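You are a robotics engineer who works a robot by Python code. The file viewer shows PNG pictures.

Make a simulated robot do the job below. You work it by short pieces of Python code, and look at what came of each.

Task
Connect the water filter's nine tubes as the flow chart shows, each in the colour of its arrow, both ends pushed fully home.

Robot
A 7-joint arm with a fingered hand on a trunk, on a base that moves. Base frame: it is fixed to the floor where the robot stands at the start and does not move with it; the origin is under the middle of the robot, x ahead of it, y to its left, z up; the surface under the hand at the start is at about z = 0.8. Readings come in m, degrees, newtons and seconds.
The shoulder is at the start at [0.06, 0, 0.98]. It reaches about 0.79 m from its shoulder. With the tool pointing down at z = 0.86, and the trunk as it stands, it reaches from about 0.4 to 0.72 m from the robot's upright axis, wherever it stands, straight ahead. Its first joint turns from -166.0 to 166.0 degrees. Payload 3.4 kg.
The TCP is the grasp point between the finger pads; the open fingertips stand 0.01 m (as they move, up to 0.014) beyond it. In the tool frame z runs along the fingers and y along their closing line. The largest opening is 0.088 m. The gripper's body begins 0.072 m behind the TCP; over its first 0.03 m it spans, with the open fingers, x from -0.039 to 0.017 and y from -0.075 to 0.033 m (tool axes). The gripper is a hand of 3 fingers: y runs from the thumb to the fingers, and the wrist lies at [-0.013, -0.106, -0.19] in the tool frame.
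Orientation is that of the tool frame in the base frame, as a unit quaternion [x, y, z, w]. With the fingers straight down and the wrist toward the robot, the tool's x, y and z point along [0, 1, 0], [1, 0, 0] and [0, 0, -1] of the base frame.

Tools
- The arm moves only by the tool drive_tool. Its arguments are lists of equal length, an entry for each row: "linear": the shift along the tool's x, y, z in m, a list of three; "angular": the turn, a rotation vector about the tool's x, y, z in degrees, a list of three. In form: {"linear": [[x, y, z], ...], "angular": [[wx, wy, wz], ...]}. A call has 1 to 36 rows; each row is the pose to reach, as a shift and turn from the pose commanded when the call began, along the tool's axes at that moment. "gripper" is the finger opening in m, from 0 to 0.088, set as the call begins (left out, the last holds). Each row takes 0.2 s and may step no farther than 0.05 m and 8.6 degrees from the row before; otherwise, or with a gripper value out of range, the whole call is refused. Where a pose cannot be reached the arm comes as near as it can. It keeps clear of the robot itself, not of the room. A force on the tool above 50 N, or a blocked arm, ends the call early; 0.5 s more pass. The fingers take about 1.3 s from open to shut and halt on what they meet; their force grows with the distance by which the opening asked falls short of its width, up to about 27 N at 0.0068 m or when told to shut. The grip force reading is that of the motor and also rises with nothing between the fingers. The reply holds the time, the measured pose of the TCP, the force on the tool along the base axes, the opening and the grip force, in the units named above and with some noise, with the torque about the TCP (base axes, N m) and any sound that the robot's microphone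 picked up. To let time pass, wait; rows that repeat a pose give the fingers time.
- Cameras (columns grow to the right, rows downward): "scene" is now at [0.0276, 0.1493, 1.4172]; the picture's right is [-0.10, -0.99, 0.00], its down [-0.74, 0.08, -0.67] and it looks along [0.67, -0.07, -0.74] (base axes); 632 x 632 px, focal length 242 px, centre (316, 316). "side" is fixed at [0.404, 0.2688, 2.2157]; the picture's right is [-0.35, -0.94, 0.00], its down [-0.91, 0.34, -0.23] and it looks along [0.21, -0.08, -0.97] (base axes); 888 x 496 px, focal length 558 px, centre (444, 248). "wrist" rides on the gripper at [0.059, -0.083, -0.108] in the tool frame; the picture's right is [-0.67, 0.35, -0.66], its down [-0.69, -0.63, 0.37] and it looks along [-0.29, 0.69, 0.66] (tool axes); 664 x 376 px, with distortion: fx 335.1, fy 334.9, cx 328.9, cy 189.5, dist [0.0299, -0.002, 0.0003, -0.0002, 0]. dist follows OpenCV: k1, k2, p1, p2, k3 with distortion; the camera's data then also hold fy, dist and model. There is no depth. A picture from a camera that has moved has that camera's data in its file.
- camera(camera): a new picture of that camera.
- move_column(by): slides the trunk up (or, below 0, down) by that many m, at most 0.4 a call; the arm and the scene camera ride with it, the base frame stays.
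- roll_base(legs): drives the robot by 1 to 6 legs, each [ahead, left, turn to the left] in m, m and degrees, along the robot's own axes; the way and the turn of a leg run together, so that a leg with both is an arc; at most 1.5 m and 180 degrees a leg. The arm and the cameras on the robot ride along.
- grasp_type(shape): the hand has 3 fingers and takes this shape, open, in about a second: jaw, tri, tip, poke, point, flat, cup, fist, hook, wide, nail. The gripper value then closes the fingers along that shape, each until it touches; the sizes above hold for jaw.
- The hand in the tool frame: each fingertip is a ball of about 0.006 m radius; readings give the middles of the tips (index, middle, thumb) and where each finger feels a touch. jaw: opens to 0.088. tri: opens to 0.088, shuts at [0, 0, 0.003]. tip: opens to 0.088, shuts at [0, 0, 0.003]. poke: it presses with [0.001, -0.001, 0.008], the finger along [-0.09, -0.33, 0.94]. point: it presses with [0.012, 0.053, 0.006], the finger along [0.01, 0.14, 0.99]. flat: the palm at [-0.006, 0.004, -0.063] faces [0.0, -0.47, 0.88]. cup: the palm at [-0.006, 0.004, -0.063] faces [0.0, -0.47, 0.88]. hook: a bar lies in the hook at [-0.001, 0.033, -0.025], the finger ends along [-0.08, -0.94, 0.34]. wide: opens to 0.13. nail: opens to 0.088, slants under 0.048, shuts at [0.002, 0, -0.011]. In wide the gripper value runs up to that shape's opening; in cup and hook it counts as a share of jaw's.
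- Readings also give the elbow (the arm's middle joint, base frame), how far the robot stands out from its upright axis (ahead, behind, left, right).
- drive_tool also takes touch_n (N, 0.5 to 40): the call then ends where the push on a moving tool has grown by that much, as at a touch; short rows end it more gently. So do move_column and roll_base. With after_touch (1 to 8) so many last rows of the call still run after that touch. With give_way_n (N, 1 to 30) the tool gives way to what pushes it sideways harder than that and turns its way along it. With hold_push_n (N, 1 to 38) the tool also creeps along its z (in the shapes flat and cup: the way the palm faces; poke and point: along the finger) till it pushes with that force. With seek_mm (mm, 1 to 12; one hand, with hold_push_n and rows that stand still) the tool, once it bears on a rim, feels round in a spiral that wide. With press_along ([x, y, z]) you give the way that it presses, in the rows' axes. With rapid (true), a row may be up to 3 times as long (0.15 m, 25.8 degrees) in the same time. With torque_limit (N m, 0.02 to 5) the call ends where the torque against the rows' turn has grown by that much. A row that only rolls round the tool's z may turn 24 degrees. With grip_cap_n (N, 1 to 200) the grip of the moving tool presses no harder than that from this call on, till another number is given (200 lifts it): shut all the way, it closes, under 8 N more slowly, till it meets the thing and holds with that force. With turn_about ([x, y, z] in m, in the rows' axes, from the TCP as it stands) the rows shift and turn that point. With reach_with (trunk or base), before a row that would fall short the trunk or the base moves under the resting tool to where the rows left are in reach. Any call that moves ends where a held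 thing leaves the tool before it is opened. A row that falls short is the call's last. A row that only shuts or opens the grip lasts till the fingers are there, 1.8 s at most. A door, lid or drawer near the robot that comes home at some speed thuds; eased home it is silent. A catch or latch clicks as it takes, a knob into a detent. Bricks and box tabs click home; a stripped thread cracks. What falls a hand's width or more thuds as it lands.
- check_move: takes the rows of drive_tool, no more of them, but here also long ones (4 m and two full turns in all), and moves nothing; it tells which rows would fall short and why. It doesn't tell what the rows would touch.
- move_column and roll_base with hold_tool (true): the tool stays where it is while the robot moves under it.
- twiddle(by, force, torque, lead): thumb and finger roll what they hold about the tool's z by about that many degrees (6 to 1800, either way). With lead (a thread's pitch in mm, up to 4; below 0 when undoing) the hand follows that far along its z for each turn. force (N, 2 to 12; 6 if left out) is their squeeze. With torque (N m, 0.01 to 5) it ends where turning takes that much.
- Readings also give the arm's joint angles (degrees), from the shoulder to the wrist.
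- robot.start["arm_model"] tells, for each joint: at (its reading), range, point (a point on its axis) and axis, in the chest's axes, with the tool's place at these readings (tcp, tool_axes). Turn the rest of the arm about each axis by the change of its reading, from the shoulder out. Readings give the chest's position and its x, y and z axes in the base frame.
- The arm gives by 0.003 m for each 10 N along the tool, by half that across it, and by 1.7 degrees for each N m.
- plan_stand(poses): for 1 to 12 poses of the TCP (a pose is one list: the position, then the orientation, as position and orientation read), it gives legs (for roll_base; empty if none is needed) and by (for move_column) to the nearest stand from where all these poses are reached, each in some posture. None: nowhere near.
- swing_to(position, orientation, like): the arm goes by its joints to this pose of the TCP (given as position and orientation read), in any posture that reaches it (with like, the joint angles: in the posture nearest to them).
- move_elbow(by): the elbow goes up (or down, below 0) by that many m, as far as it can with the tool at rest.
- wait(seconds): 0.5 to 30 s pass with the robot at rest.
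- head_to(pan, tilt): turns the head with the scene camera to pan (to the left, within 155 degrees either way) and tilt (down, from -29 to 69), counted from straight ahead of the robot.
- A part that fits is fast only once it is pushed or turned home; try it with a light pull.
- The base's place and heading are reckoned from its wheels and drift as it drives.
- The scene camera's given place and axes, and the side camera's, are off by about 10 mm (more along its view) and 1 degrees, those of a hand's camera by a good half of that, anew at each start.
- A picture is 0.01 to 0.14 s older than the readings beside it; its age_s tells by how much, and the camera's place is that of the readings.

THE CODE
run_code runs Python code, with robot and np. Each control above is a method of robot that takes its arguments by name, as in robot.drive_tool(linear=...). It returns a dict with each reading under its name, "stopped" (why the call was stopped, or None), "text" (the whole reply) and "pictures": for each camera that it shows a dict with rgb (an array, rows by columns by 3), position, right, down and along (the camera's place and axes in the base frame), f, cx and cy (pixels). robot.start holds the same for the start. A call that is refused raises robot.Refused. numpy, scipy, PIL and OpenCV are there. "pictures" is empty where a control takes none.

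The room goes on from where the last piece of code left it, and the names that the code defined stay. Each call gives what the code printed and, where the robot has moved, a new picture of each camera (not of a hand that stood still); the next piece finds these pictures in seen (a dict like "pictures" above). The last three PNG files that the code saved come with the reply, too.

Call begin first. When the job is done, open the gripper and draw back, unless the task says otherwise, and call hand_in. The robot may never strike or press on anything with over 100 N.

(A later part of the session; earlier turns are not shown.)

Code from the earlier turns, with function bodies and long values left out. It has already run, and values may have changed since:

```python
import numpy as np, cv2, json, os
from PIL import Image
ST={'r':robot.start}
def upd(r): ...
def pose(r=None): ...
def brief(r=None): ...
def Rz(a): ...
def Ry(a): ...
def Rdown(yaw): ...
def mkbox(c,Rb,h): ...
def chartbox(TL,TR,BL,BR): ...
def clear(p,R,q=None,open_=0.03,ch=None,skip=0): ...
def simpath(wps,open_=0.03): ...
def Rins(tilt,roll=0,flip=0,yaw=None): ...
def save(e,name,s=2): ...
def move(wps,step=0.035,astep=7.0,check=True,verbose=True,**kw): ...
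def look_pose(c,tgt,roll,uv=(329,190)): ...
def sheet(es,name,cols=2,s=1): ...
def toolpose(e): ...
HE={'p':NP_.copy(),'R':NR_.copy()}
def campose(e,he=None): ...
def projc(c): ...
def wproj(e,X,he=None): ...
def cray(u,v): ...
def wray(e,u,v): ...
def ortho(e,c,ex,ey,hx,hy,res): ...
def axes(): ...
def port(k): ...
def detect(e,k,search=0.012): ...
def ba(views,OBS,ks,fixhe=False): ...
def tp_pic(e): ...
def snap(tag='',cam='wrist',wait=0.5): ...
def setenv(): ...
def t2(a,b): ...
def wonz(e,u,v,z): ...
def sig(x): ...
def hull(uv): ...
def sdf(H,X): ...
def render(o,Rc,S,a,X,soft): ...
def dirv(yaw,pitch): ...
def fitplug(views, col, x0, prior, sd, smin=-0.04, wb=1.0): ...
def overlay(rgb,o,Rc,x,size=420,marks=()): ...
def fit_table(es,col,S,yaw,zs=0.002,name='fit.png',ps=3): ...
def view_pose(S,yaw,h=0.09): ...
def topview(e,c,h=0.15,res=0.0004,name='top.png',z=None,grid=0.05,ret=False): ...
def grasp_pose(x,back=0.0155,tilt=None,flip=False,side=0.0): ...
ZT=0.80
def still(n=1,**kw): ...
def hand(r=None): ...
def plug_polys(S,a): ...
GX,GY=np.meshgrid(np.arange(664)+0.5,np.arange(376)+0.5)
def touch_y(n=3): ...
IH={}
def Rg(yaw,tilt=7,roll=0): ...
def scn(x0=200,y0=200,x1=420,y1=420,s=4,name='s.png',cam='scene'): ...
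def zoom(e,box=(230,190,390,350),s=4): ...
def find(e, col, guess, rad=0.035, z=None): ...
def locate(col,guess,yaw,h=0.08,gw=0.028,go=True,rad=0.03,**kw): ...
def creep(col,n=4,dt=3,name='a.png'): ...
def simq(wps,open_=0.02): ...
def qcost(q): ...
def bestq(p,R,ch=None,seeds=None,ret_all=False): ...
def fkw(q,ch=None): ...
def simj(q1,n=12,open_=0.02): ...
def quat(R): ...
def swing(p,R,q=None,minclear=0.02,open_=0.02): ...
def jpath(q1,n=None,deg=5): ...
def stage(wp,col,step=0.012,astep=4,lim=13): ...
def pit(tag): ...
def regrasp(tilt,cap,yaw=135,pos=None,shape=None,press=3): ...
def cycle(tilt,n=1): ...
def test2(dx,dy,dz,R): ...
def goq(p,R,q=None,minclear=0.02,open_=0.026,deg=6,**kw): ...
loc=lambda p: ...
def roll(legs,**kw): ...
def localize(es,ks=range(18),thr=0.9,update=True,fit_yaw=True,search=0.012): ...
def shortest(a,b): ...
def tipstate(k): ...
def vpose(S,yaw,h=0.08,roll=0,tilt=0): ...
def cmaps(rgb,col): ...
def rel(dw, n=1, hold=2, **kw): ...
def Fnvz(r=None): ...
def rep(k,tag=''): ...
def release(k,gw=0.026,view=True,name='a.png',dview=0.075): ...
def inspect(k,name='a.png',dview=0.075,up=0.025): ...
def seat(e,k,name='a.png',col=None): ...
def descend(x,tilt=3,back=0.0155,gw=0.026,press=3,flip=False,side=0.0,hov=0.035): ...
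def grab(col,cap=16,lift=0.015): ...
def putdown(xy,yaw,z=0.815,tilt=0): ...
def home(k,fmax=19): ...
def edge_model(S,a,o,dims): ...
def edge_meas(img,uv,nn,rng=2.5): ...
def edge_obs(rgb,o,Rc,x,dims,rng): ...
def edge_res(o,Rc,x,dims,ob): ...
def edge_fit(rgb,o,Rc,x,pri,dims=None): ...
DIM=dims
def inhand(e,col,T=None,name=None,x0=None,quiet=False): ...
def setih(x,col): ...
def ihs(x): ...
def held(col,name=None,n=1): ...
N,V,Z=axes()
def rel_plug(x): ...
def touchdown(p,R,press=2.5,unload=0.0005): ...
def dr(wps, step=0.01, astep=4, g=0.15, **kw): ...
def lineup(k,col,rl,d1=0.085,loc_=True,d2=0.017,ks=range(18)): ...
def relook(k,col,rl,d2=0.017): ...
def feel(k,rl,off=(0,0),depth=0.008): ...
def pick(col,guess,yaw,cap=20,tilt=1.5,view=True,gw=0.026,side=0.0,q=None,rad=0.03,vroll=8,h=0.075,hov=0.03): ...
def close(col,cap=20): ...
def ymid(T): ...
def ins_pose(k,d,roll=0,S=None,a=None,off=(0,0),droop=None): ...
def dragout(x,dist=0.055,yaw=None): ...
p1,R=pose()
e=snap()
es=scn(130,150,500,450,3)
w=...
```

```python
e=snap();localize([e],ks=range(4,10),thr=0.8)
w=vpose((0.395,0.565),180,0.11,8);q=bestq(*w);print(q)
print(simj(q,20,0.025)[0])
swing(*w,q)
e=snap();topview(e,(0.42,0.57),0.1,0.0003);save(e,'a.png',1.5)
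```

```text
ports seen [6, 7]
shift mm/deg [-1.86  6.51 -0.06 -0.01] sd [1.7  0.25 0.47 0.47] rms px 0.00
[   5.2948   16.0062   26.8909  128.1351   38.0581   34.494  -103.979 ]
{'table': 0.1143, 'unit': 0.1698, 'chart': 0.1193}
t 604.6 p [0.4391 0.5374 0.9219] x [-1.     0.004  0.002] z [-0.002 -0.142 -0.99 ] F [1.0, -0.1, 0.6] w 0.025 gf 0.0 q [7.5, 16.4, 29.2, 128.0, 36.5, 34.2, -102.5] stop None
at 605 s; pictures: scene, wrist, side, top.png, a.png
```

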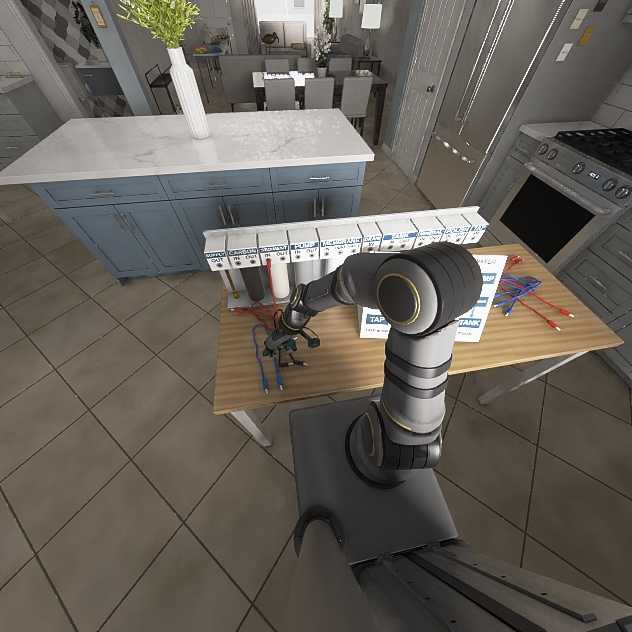

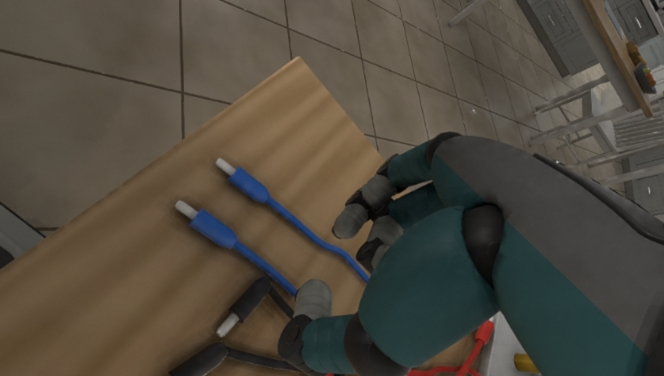

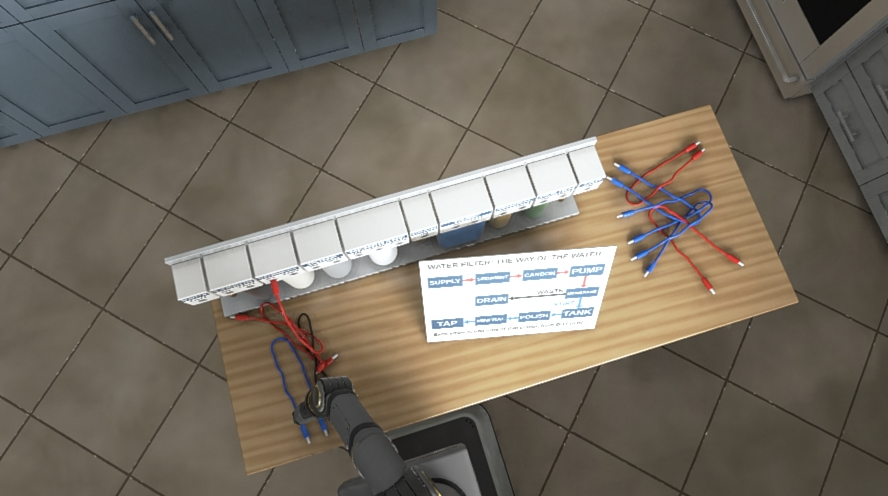

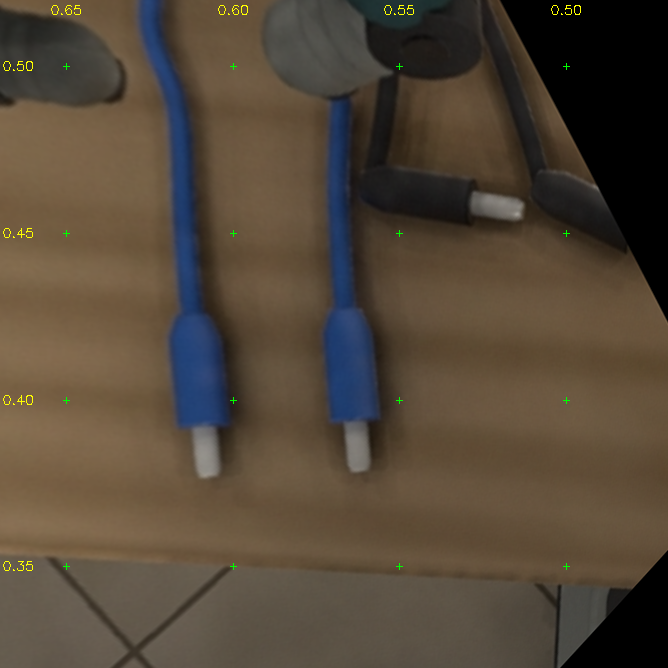

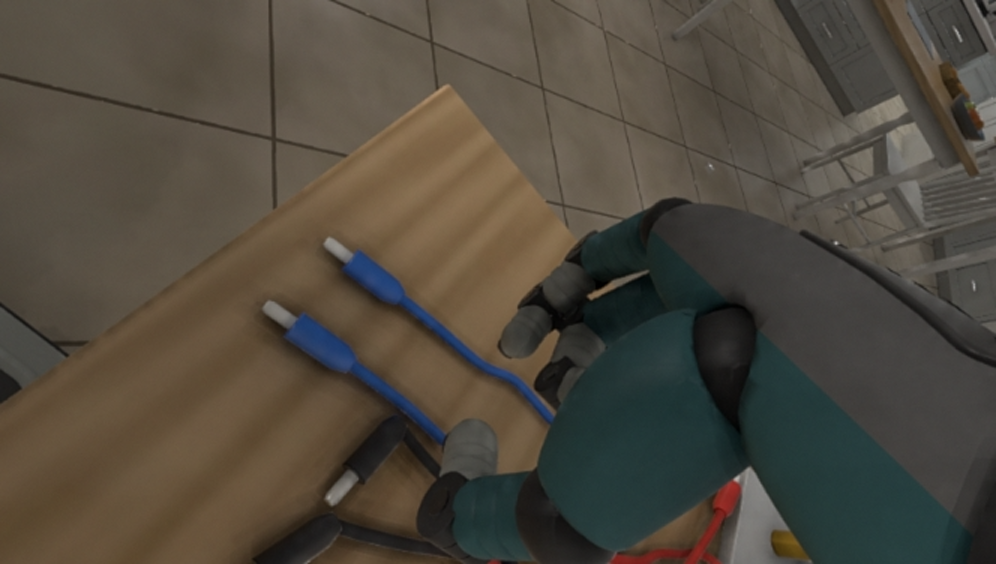

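```python
x=locate('b',(0.394,0.563),180,go=False,rad=0.02)
def npose(x,back=0.019,tilt=0):
    R=Rz(x[3])@Ry(-tilt)@Rdown(0);c=x[:3]-dirv(x[3],x[4])*back
    return c-R@np.array([0.002,-0.0005,-0.011]),R
p,R=npose(x);print(p)
w=[(np.r_[p[:2],ZT+0.03],R),(np.r_[p[:2],ZT+0.006],R)];print(simpath(w,0.025))
move(w,gripper=0.025,step=0.025)
e=snap();save(e,'a.png',1.5)
r=move((np.r_[p[:2],ZT-0.010],R),step=0.0015,touch_n=3,check=False);hand()
e2=snap();sheet([zoom(e),zoom(e2)],'a.png',2)
```

```text
found [   1.8745    0.394     0.563  -174.    ]
plug [   0.3936    0.5634    0.8054 -174.8244    0.3742] rms 0.1
[0.4144 0.5658 0.7942]
({'table': 0.001, 'unit': 0.2199, 'chart': 0.1983}, 0.0, array([  16.,   47.,   37.,  127.,   47.,   15., -134.]), 17.1)
t 607.1 p [0.418  0.5649 0.8069] x [-0.995 -0.096  0.002] z [-0.002  0.002 -1.   ] F [-0.2, -0.7, 0.4] w 0.025 gf 0.0 q [15.3, 47.3, 36.2, 126.2, 46.9, 15.8, -133.3] stop None
t 610.1 p [0.4134 0.566  0.7964] x [-0.996 -0.092 -0.   ] z [-0.     0.002 -1.   ] F [0.5, -0.5, -0.6] w 0.026 gf 0.1 q [16.2, 50.4, 36.8, 126.0, 46.6, 13.4, -134.8] stop stopped in row 10: the force on the tool changed by as much as was asked; the commanded pose now lies on the row's line, as far along as the tool got
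w 0.026 gf 0.1 tips [[0.0026, 0.019, -0.0104], [-0.0078, -0.003, -0.0392], [0.0015, -0.0187, -0.012]] touch None stop stopped in row 10: the force on the tool changed by as much as was asked; the commanded pose now lies on the row's line, as far along as the tool got snd []
at 611 s; pictures: scene, wrist, side, fit.png, a.png
```

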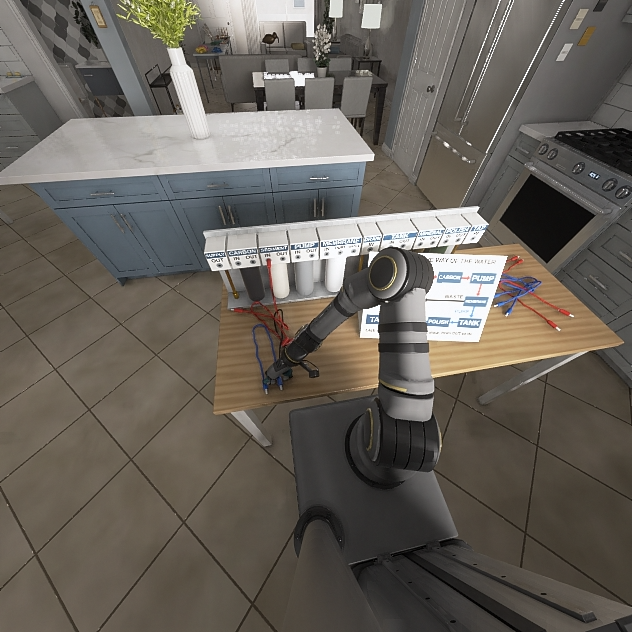

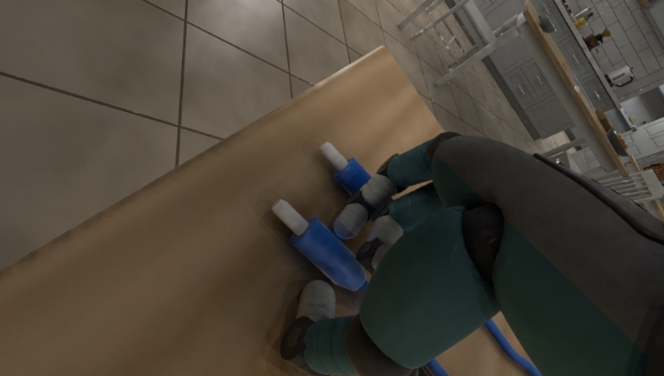

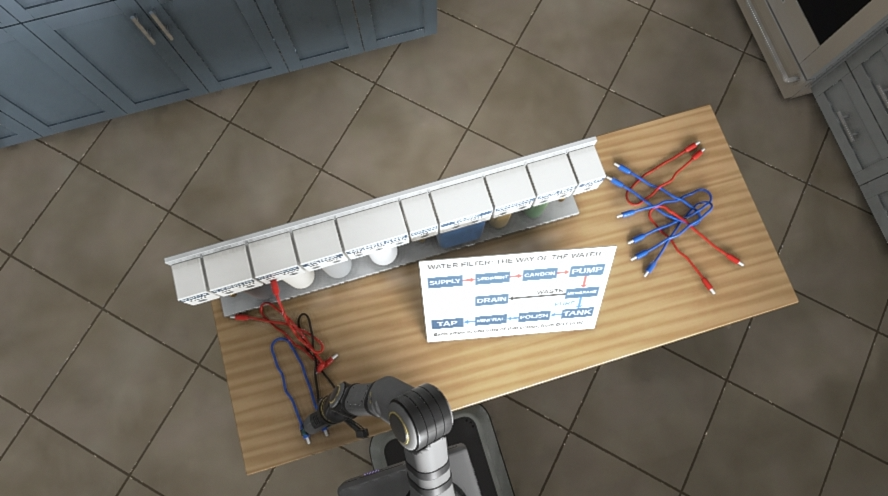

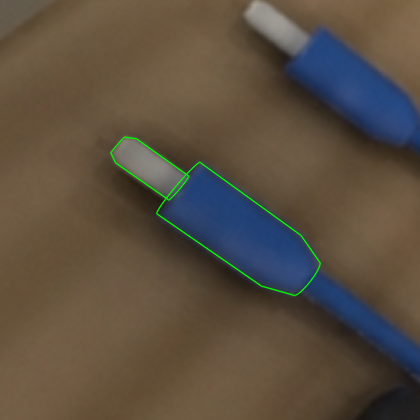

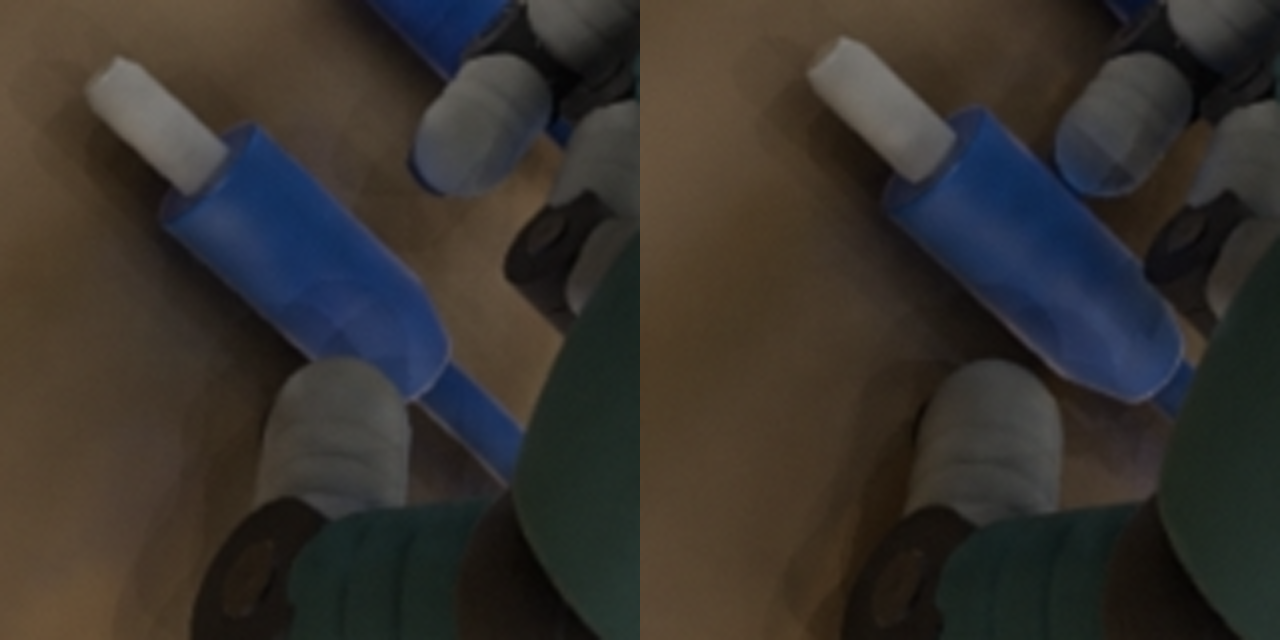

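```python
r=still(3,gripper=0.0,grip_cap_n=10,hold_push_n=2);hand();brief()
e1=snap()
move((pose()[0]+[0,0,0.02],None),step=0.008,check=False);hand()
e2=snap();hand();sheet([zoom(e1),zoom(e2)],'a.png',2)
```

```text
w 0.0094 gf 9.8 tips [[0.0028, 0.0086, -0.011], [-0.0081, -0.0014, -0.0478], [0.0022, -0.0119, -0.0121]] touch [[0.0033, 0.0068, -0.0094], None, [0.0012, -0.0078, -0.0133]] stop None snd []
t 613.0 p [0.4131 0.5652 0.7958] x [-0.996 -0.092 -0.   ] z [-0.     0.004 -1.   ] F [0.6, -1.6, 2.4] w 0.0094 gf 9.8 q [16.3, 50.7, 36.7, 125.8, 46.5, 13.4, -135.0] stop None
t 614.6 p [0.4136 0.5659 0.814 ] x [-0.996 -0.092 -0.002] z [ 0.002  0.004 -1.   ] F [0.0, -0.3, -0.1] w 0.0087 gf 9.7 q [16.3, 45.9, 37.4, 127.7, 46.6, 15.6, -132.3] stop None
w 0.0087 gf 9.7 tips [[0.0028, 0.0086, -0.011], [-0.0082, -0.0013, -0.0488], [0.0022, -0.0119, -0.0121]] touch [[0.0018, 0.0065, -0.0109], None, [0.002, -0.0084, -0.0129]] stop None snd []
w 0.0087 gf 9.9 tips [[0.0028, 0.0086, -0.011], [-0.0082, -0.0013, -0.0488], [0.0022, -0.0119, -0.0121]] touch [[0.0022, 0.0058, -0.0107], None, [0.002, -0.0075, -0.0132]] stop None snd []
at 615 s; pictures: scene, wrist, side, a.png
```

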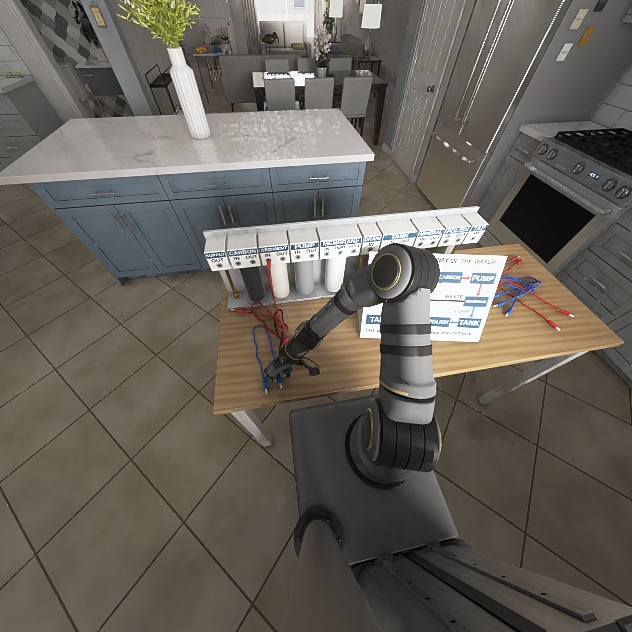

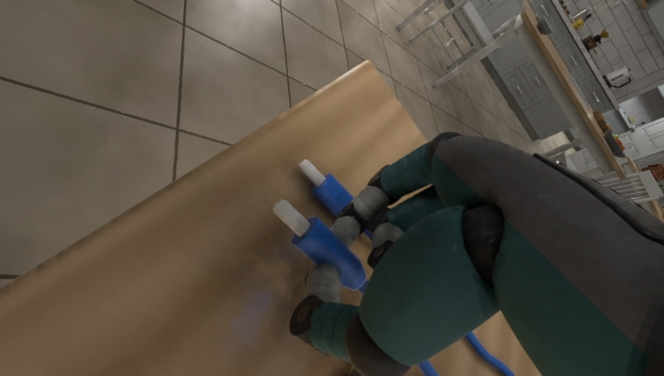

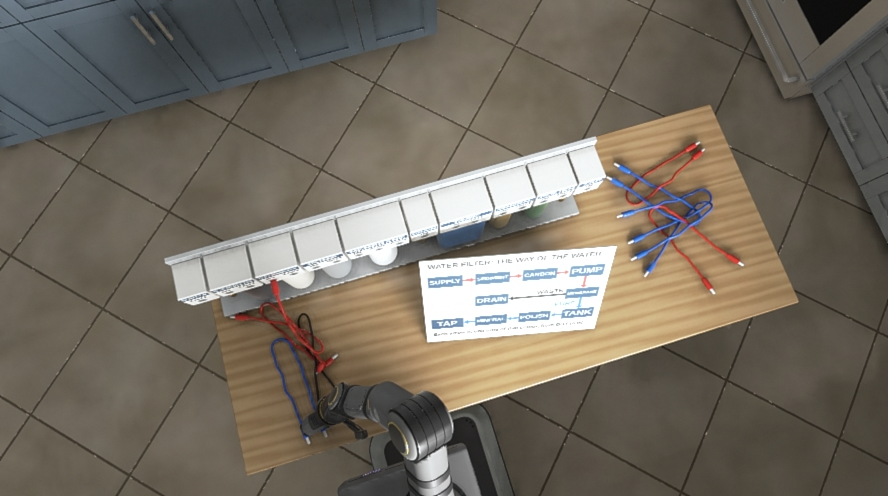

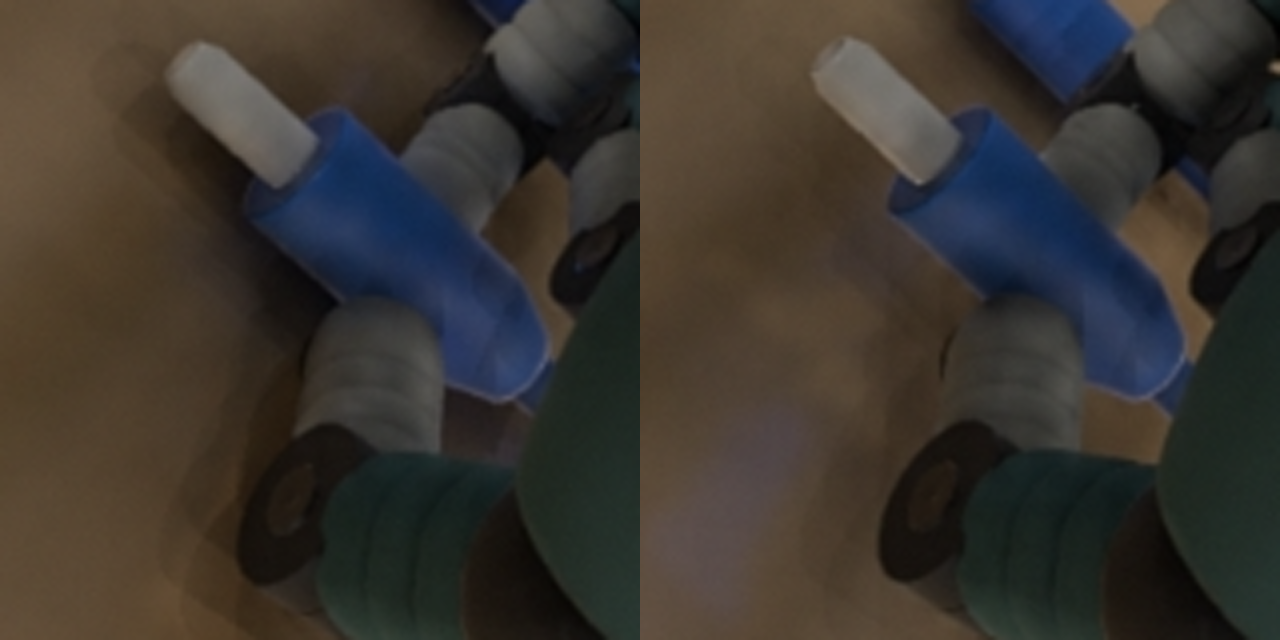

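```python
print(DIM)
def edge_model(S,a,o,dims):
    rb,rs,ls,ch,rf=dims
    v=o-S;b=v-a*(v@a);dist=np.linalg.norm(b);b/=dist;c=np.cross(a,b)   # b toward camera
    pts=[];nrm=[];tag=[]
    def add(p,n,t): pts.append(p);nrm.append(n);tag.append(t)
    for sg in(1,-1):
        if SH['s']=='nail': sb=np.linspace(-0.011,-0.0015,7) if sg*c[1]<0 else np.linspace(-0.024,-0.0015,12)
        else: sb=np.linspace(-0.0075 if sg*c[1]<0 else -0.0055,-0.0015,5)
        for r,ss,t in((rb,sb,0),(rs,np.linspace(0.003,ls-0.003,8),1)):
            k=r/dist;n=b*k+sg*c*np.sqrt(1-k*k)
            for s in ss: add(S+a*s+n*r,n,t)
    front=(v@a)>0
    for ph in np.radians([-62,-52,-42,42,52,62]):
        n=(-b if front else b)*np.cos(ph)+c*np.sin(ph);add(S+n*rf,a,2)
    vt=(o-S-a*ls)@a>0
    for ph in np.radians([-40,-15,15,40]):
        n=(-b if vt else b)*np.cos(ph)+c*np.sin(ph);add(S+a*ls+n*(rs-ch),a,3)
    for ph in np.radians([-50,-25,0,25,50]):
        n=b*np.cos(ph)+c*np.sin(ph);add(S+n*(rs if front else rf),-a if front else a,4)
    return np.array(pts),np.array(nrm),np.array(tag)
SH={'s':'nail'}
def inhandn(e,col,name=None,x0=None,quiet=False,sy=0.0003,syaw=2.5,y0=None):
    ft=np.array(e['r']['fingertips']);t=e['r']['touch']
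    if y0 is None: y0=(ft[0,1]+ft[2,1])/2+0.0007
    xc=(ft[0,0]+ft[2,0])/2
    ty=-np.degrees(np.arctan2(ft[0,0]-ft[2,0],ft[0,1]-ft[2,1]))
    x0=np.array([0.021,y0,-0.012,0,0]) if x0 is None else np.array(x0)
    o,Rc=HE['p'],HE['R'];rgb=e['pic']['rgb']
    mask=np.ones(GX.shape,bool)
    uv=projc((ft[2]+[0,-0.001,0]-o)@Rc);mask&=np.hypot(GX-uv[0],GY-uv[1])>0.008*335/((ft[2]-o)@Rc)[2]
    a1=projc((np.array([-0.004,y0,-0.012])-o)@Rc);a2=projc((np.array([0.03,y0,-0.012])-o)@Rc);d=(a2-a1)/np.linalg.norm(a2-a1)
    mask&=((GX-a1[0])*d[0]+(GY-a1[1])*d[1])>0
    xr,rms=fitplug([(rgb,o,Rc,mask)],col,x0,np.r_[0.021,y0,-0.012,ty,0],np.array([0.02,0.0003,0.004,2,10]))
    pri=lambda x:[(x[1]-np.tan(np.radians(x[3]))*(x[0]-xc)-y0)/sy,(x[3]-ty)/syaw]
    best=None
    for xi in [xr,x0]:
        x,ob,r=edge_fit(rgb,o,Rc,xi,pri);c=np.sum(np.log1p((r/0.3)**2))+np.sum(1-ob[2])*1.0
        if best is None or c<best[0]: best=(c,x,r,ob)
    c,x,r,ob=best;setih(x,col);IH['w']=ob[2].mean();IH['res']=np.sqrt(np.mean(r**2))
    if name: Image.fromarray(overlay(rgb,o,Rc,x,450)).save(name)
    if not quiet: print('  ih',ihs(x),'ty %.1f'%ty,'res %.2f w %.2f'%(IH['res'],IH['w']),'gap %.1f'%((ft[0,1]-ft[2,1])*1000))
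    return x
x=inhandn(e1,'b');x=inhandn(e2,'b','ih.png')
x=inhandn(e1,'b',sy=0.01,syaw=30);x=inhandn(e2,'b',sy=0.01,syaw=30)
print(pose(e1['r'])[0][2]-ZT)
```

```text
[0.0068 0.0032 0.0149 0.0014 0.0066]
  ih tip [ 35.5  -3.1 -14.2] yaw -2.9 pitch -2.7 z0 -12.5 Sx 20.6 ty -1.7 res 0.34 w 0.85 gap 20.5
  ih tip [ 35.4  -2.  -14. ] yaw 0.6 pitch -0.4 z0 -13.8 Sx 20.4 ty -1.7 res 0.27 w 0.80 gap 20.5
  ih tip [ 36.3  -4.2 -15.4] yaw -1.9 pitch -0.8 z0 -15.0 Sx 21.3 ty -1.7 res 0.37 w 0.85 gap 20.5
  ih tip [ 35.5  -2.1 -14.1] yaw 0.8 pitch -0.1 z0 -14.1 Sx 20.5 ty -1.7 res 0.26 w 0.80 gap 20.5
-0.0042000000000000925
at 615 s; pictures: ih.png
```

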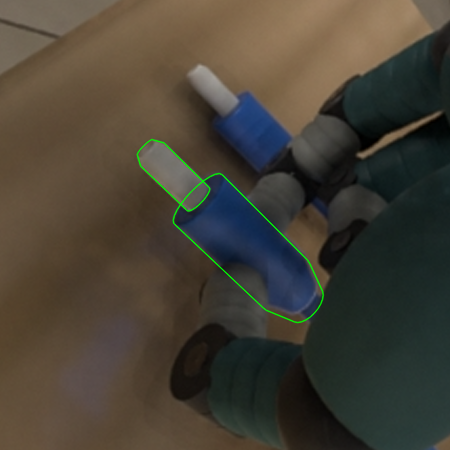

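```python
def heldn(col,name=None,n=1,**kw):
    es=[snap('held') for i in range(n)];t=es[-1]['r'].get('touch')
    if not t or t[2] is None or t[0] is None: print('NOT HELD',t,es[-1]['r']['width']);return None,es[-1]
    xs=[inhandn(e,col,name=name if e is es[-1] else None,x0=IH.get('x'),**kw) for e in es]
    x=np.mean(xs,0);setih(x,col);return x,es[-1]
inhandn(e2,'b',quiet=True)
Z=[]
for w in [((0.43,0.565,0.86),Rg(185,0,5)),((0.47,0.56,0.93),Rg(160,0,5))]:
    s=simpath([w]);print(s);move(w,step=0.025,astep=6,verbose=False);x,e=heldn('b');hand();Z.append(zoom(e))
sheet(Z,'a.png',2)
```

```text
({'table': 0.0311, 'unit': 0.2166, 'chart': 0.2155}, 0.0001, array([   5.,   31.,   30.,  127.,   43.,   25., -117.]), 19.4)
  ih tip [ 34.8  -0.4 -13.8] yaw 0.8 pitch -2.4 z0 -12.3 Sx 19.8 ty -1.7 res 0.32 w 0.94 gap 20.5
w 0.0087 gf 9.8 tips [[0.0028, 0.0086, -0.011], [-0.0082, -0.0013, -0.0488], [0.0022, -0.0119, -0.0121]] touch [[0.0021, 0.0063, -0.0118], None, [0.002, -0.0081, -0.0139]] stop None snd []
({'table': 0.0685, 'unit': 0.2143, 'chart': 0.2325}, 0.0, array([  2.,  16.,  26., 128.,  47.,  25., -92.]), 19.3)
  ih tip [ 34.5   0.5 -15. ] yaw 0.6 pitch -6.6 z0 -11.0 Sx 19.6 ty 1.6 res 0.30 w 0.73 gap 20.9
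w 0.0088 gf 9.7 tips [[0.0028, 0.0086, -0.011], [-0.0082, -0.0013, -0.0488], [0.0034, -0.0123, -0.0118]] touch [[0.0032, 0.0062, -0.0124], None, [0.0025, -0.0078, -0.0136]] stop None snd []
at 620 s; pictures: scene, wrist, side, a.png
```

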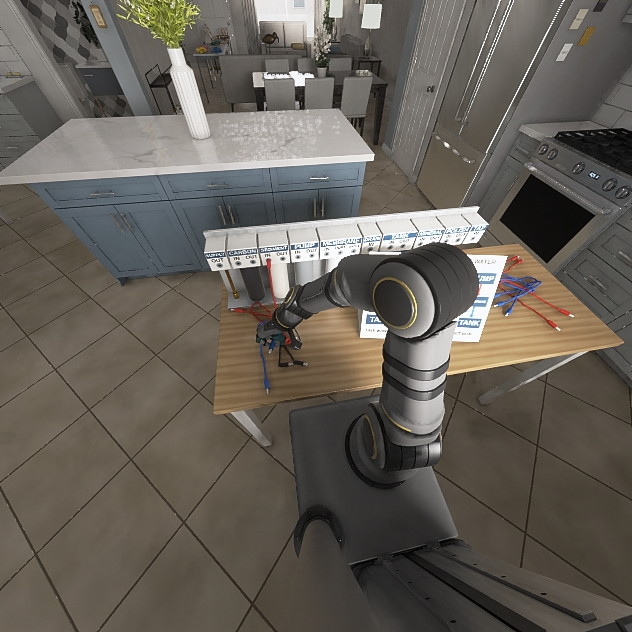

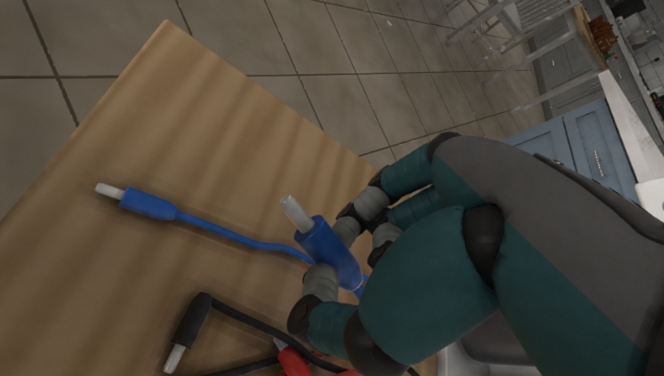

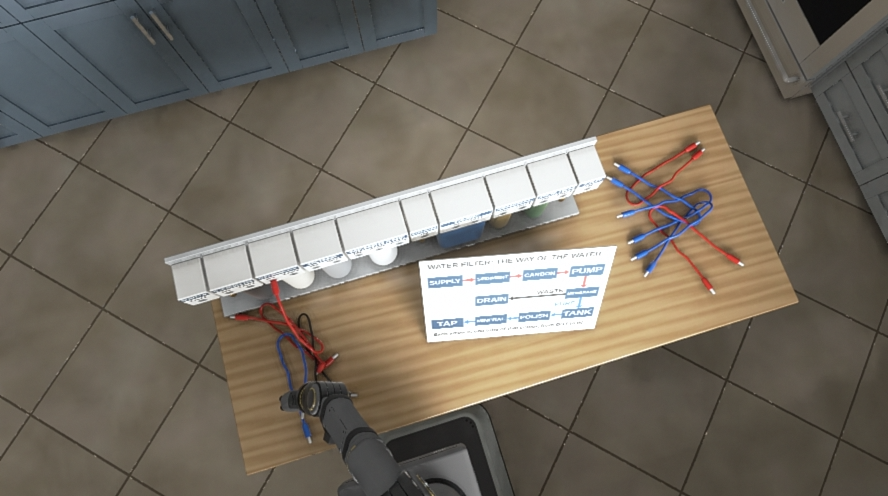

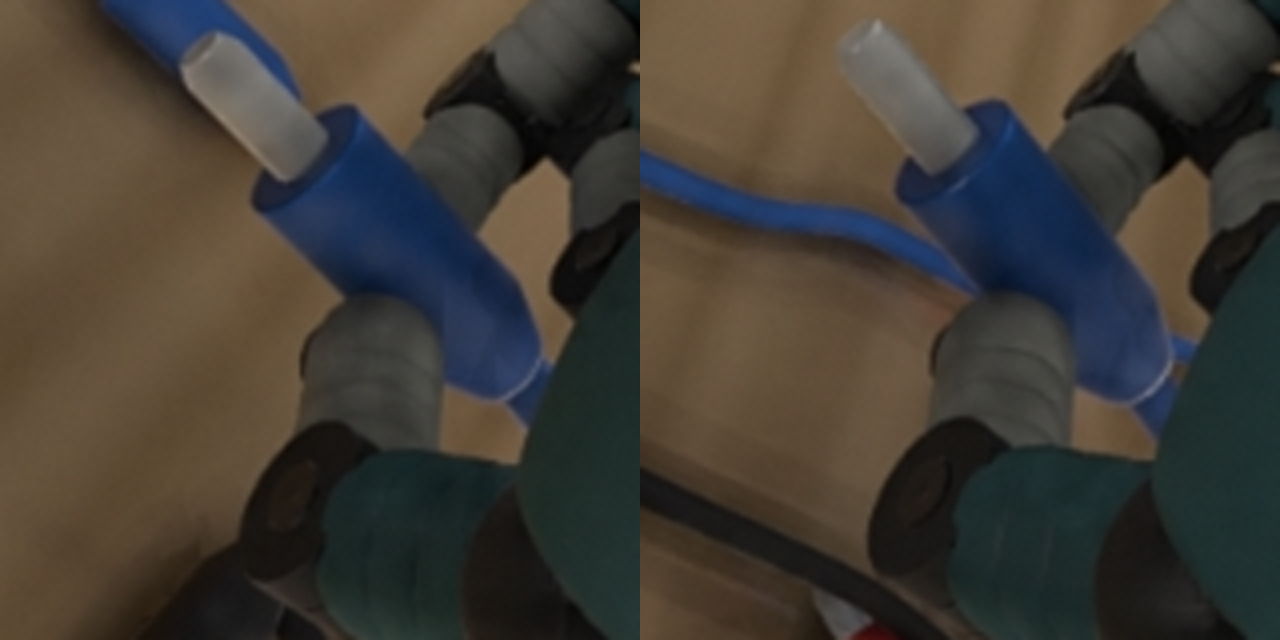

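```python
Z=[]
upd(robot.wait(seconds=3));x,e=heldn('b');Z.append(zoom(e))
still(3,gripper=0.0,grip_cap_n=16);x,e=heldn('b');hand();Z.append(zoom(e))
upd(robot.wait(seconds=3));x,e=heldn('b');hand();Z.append(zoom(e))
sheet(Z,'a.png',3,0.7)
```

```text
ih tip [ 34.3  -1.  -16.3] yaw -0.9 pitch -7.3 z0 -11.8 Sx 19.5 ty -1.3 res 0.28 w 0.75 gap 21.5
  ih tip [ 34.2  -7.4 -18.8] yaw -12.7 pitch -11.9 z0 -11.5 Sx 19.9 ty -1.2 res 0.18 w 0.81 gap 19.4
w 0.0084 gf 16.4 tips [[0.0027, 0.0074, -0.0107], [-0.0082, -0.0013, -0.0488], [0.0023, -0.012, -0.012]] touch [[0.0032, 0.0044, -0.0115], None, [0.0015, -0.0078, -0.0131]] stop None snd []
  ih tip [ 34.1   3.3 -17.3] yaw 4.3 pitch -11.4 z0 -10.4 Sx 19.4 ty 0.3 res 0.30 w 0.74 gap 21.2
w 0.0079 gf 15.6 tips [[0.0035, 0.0084, -0.0114], [-0.0082, -0.0013, -0.0488], [0.0036, -0.0128, -0.0119]] touch [[0.0025, 0.005, -0.0121], None, [0.0036, -0.0077, -0.0133]] stop None snd []
at 634 s; pictures: scene, wrist, side, a.png
```

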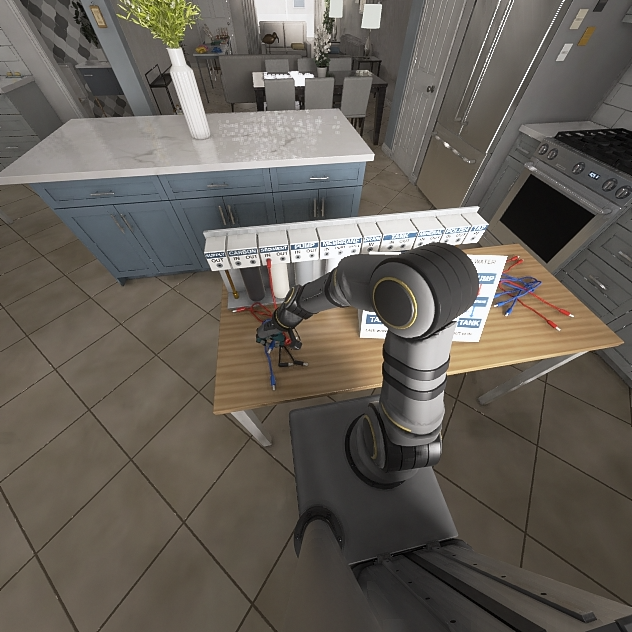

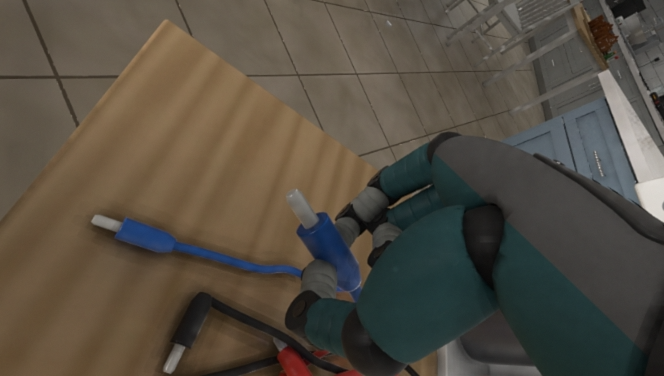

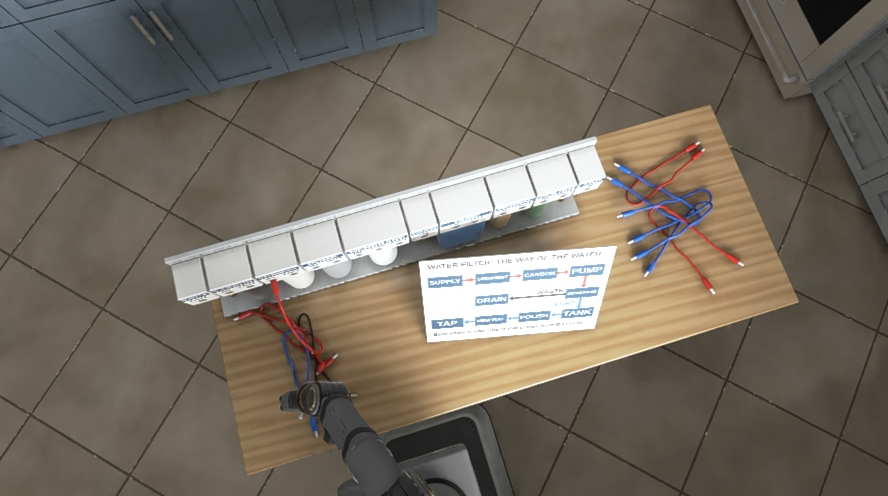

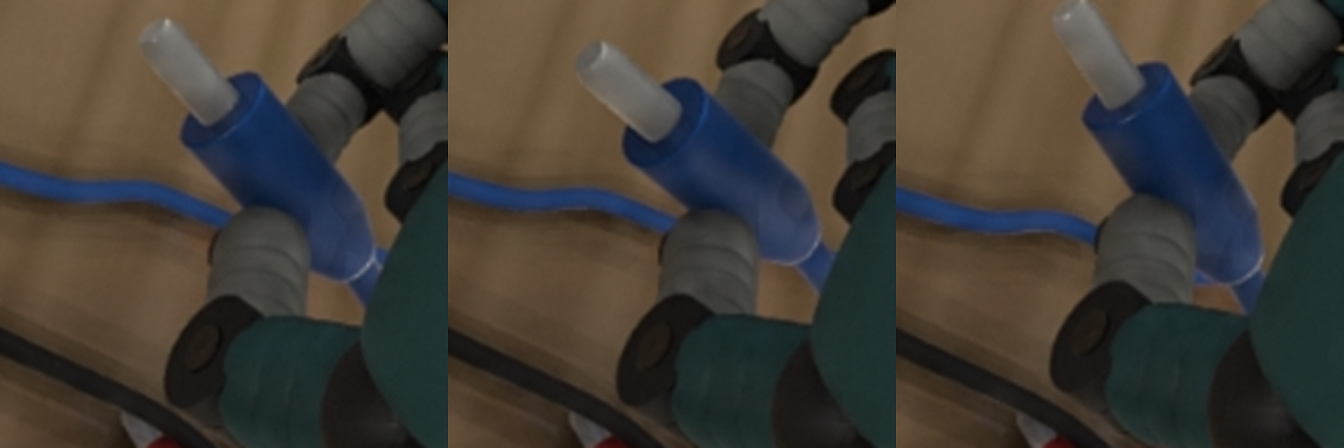

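```python
still(2,gripper=0.0,grip_cap_n=7)
for i in range(5):
    r=robot.camera(camera='wrist');
    e={'pic':r['pictures']['wrist'],'r':r if 'fingertips' in r else ST['r']}
    r=still(1);print(r['time'] if 'time' in r else '',r['finger_force'],r['fingertips'][0],r['fingertips'][2])
x,e=heldn('b','ih.png');hand()
```

```text
635.8 7.5 [0.003, 0.0095, -0.0107] [0.004, -0.0123, -0.0116]
636.1 7.2 [0.003, 0.0095, -0.0107] [0.004, -0.0123, -0.0116]
636.4 6.9 [0.003, 0.0095, -0.0107] [0.004, -0.0123, -0.0116]
636.7 7.2 [0.003, 0.0095, -0.0107] [0.004, -0.0123, -0.0116]
637.0 6.9 [0.003, 0.0095, -0.0107] [0.004, -0.0123, -0.0116]
  ih tip [ 34.2   1.8 -19. ] yaw 4.5 pitch -12.9 z0 -11.2 Sx 19.6 ty 2.6 res 0.29 w 0.75 gap 21.8
w 0.0079 gf 7.3 tips [[0.003, 0.0095, -0.0107], [-0.0082, -0.0013, -0.0488], [0.004, -0.0123, -0.0116]] touch [[0.003, 0.0049, -0.0114], None, [0.003, -0.0083, -0.0115]] stop None snd []
at 638 s; pictures: scene, wrist, side, ih.png
```

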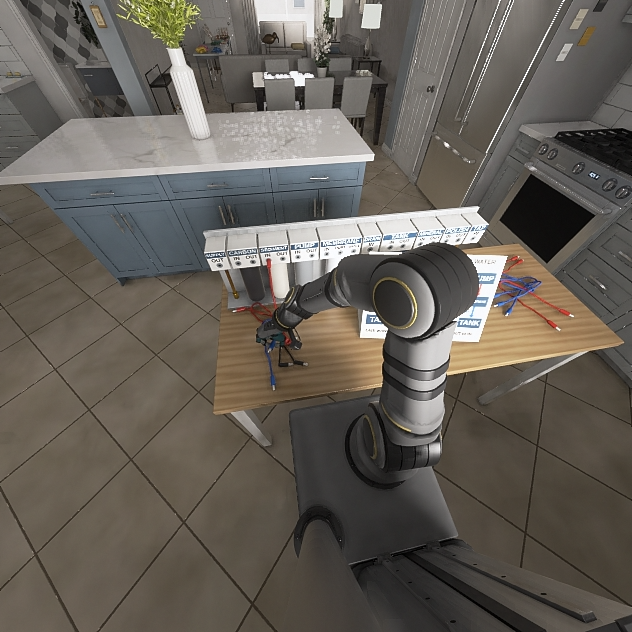

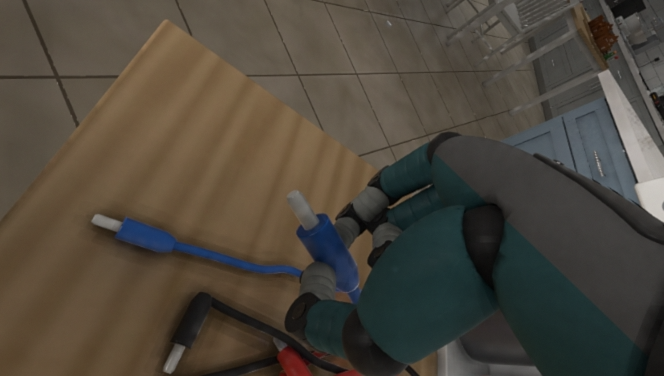

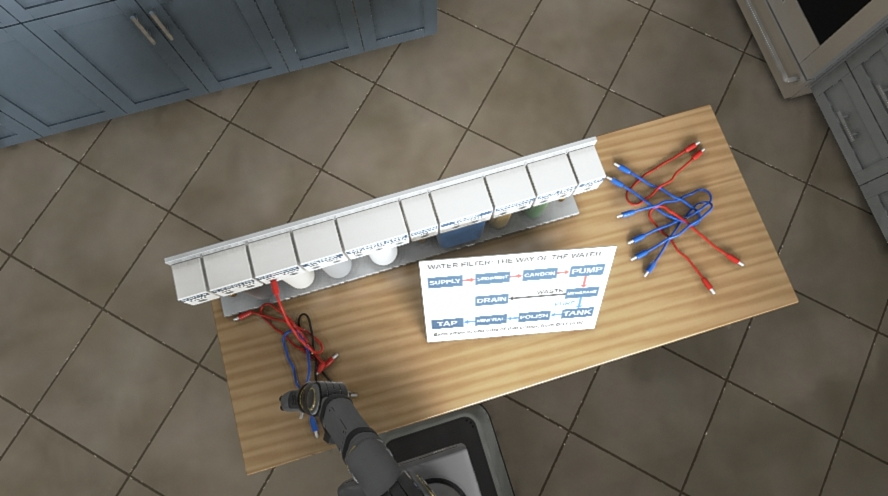

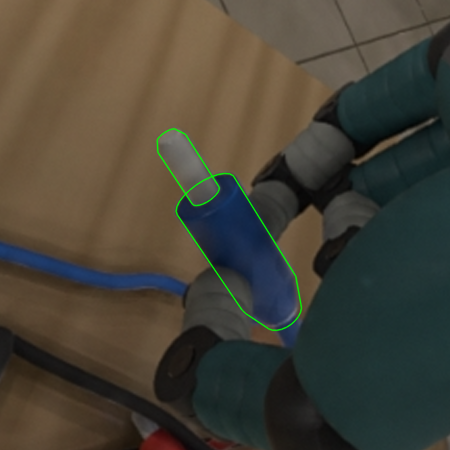

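```python
def safe(wps,minc=0.01,open_=0.02,qlim=True):
    if isinstance(wps,tuple): wps=[wps]
    s=simpath(wps,open_);ok=min(s[0].values())>minc and s[1]<0.002 and (not qlim or (abs(s[2][2])<75 and s[2][5]>8))
    if not ok: print('UNSAFE',s)
    assert ok
    return s
def go(wps,minc=0.01,open_=0.02,step=0.035,astep=7,**kw):
    safe(wps,minc,open_);r=move(wps,step=step,astep=astep,verbose=False,**kw);assert not r['stopped'],r['stopped'];return r
def side(x0=150,y0=220,x1=480,y1=480,s=3,name='s.png'): return scn(x0,y0,x1,y1,s,name,cam='side')
go([((0.52,0.55,1.05),Rg(140,5,15)),((0.55,0.52,1.17),Rg(110,10,25))],step=0.03)
x,e=heldn('b','ih.png');brief();es=scn(130,150,500,450,3)
```

```text
ih tip [ 13.7  -3.5 -18.4] yaw -14.8 pitch -35.3 z0 -8.4 Sx 1.8 ty -4.1 res 0.42 w 0.41 gap 12.5
t 641.0 p [0.5535 0.5217 1.1695] x [-0.269  0.951  0.155] z [-0.449  0.019 -0.893] F [0.3, 0.4, 0.0] w 0.0014 gf 4.6 q [-11.0, 15.6, 8.6, 74.8, 6.5, 77.9, 0.5] stop None
at 644 s; pictures: scene, wrist, side, ih.png, s.png
```

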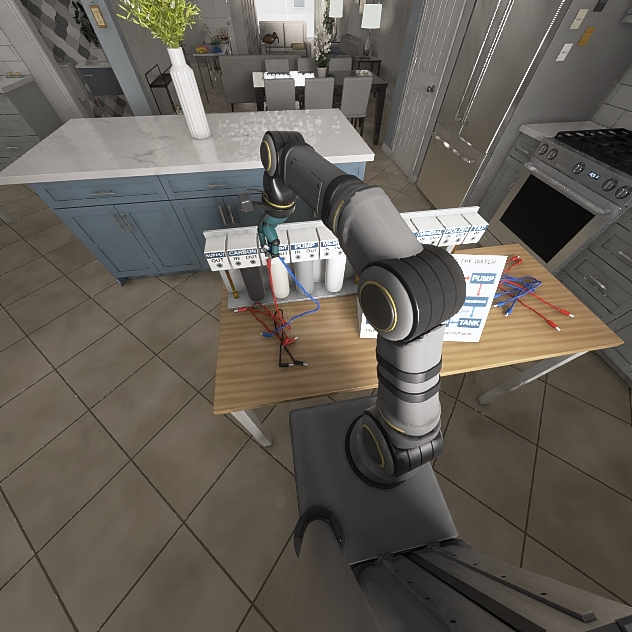

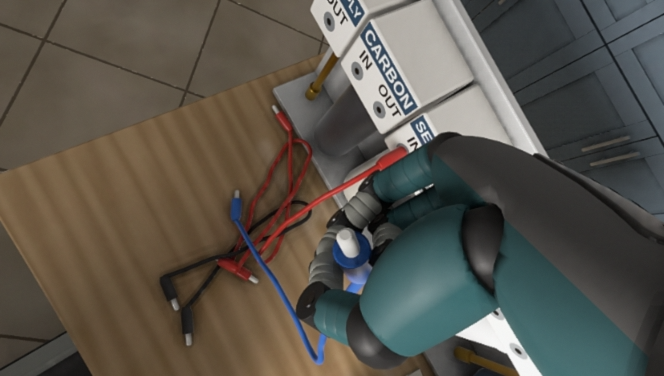

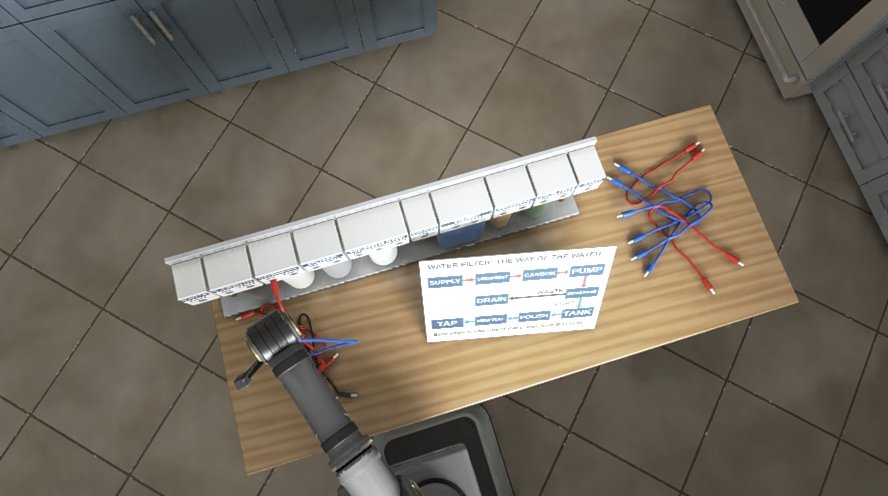

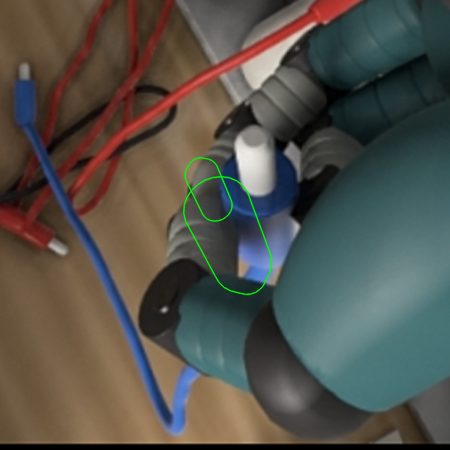

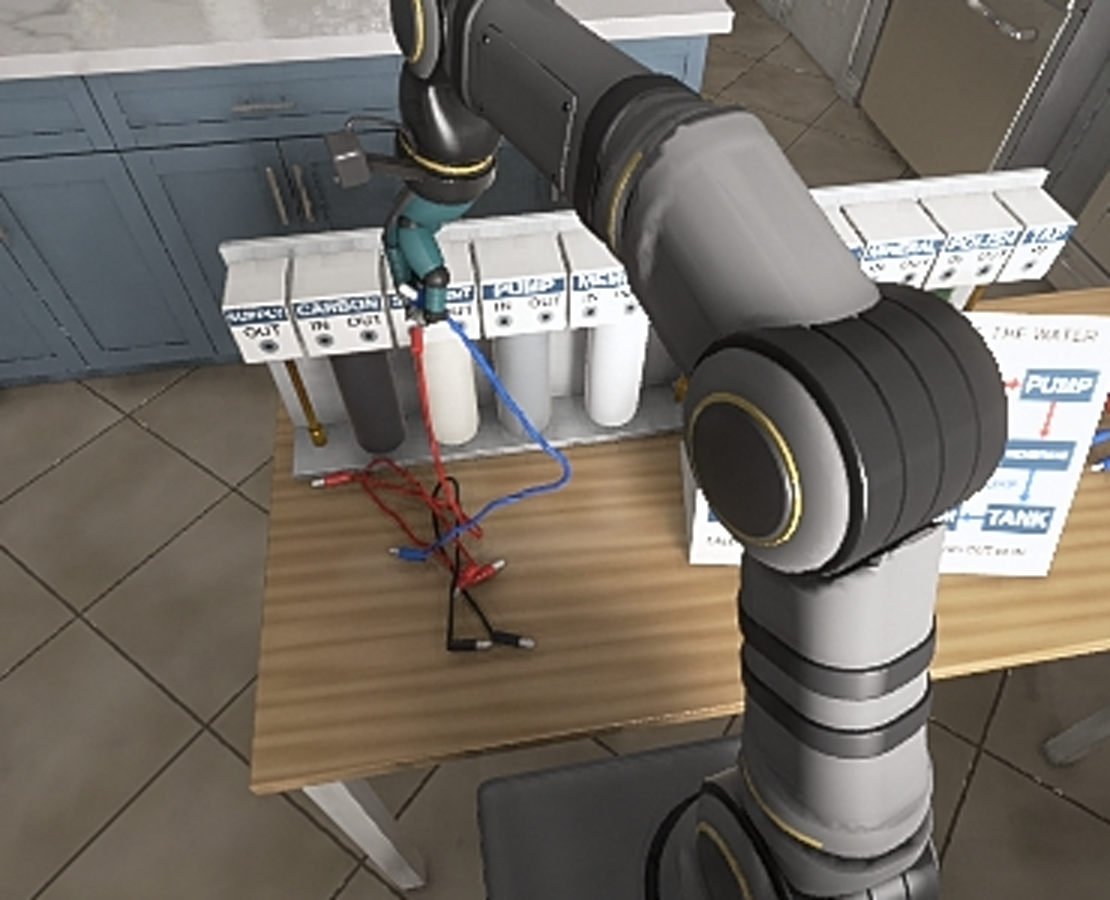

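```python
hand()
go([((0.56,0.40,1.17),Rg(100,15,20))],step=0.012,astep=3);hand()
go([((0.56,0.39,1.05),Rg(95,15,15))],step=0.012,astep=3);hand()
e=snap();es=scn(130,150,500,450,3);sheet([zoom(e)],'a.png',1)
```

```text
w 0.0014 gf 4.6 tips [[0.0041, 0.0045, -0.0112], [-0.008, -0.0019, -0.0476], [0.0032, -0.008, -0.0124]] touch [[-0.001, 0.0031, -0.013], [-0.0043, -0.0015, -0.0286], [0.0009, -0.0048, -0.0155]] stop None snd []
w 0.0002 gf 7.2 tips [[0.0043, 0.0016, -0.0115], [-0.0078, -0.0015, -0.0505], [0.0016, -0.0064, -0.0104]] touch [None, [-0.0052, 0.0027, -0.0263], None] stop None snd []
w 0.0002 gf 6.8 tips [[0.0043, 0.0016, -0.0115], [-0.0078, -0.0015, -0.0505], [0.0016, -0.0064, -0.0104]] touch [None, [-0.0053, 0.0021, -0.0286], None] stop None snd []
at 650 s; pictures: scene, wrist, side, s.png, a.png
```

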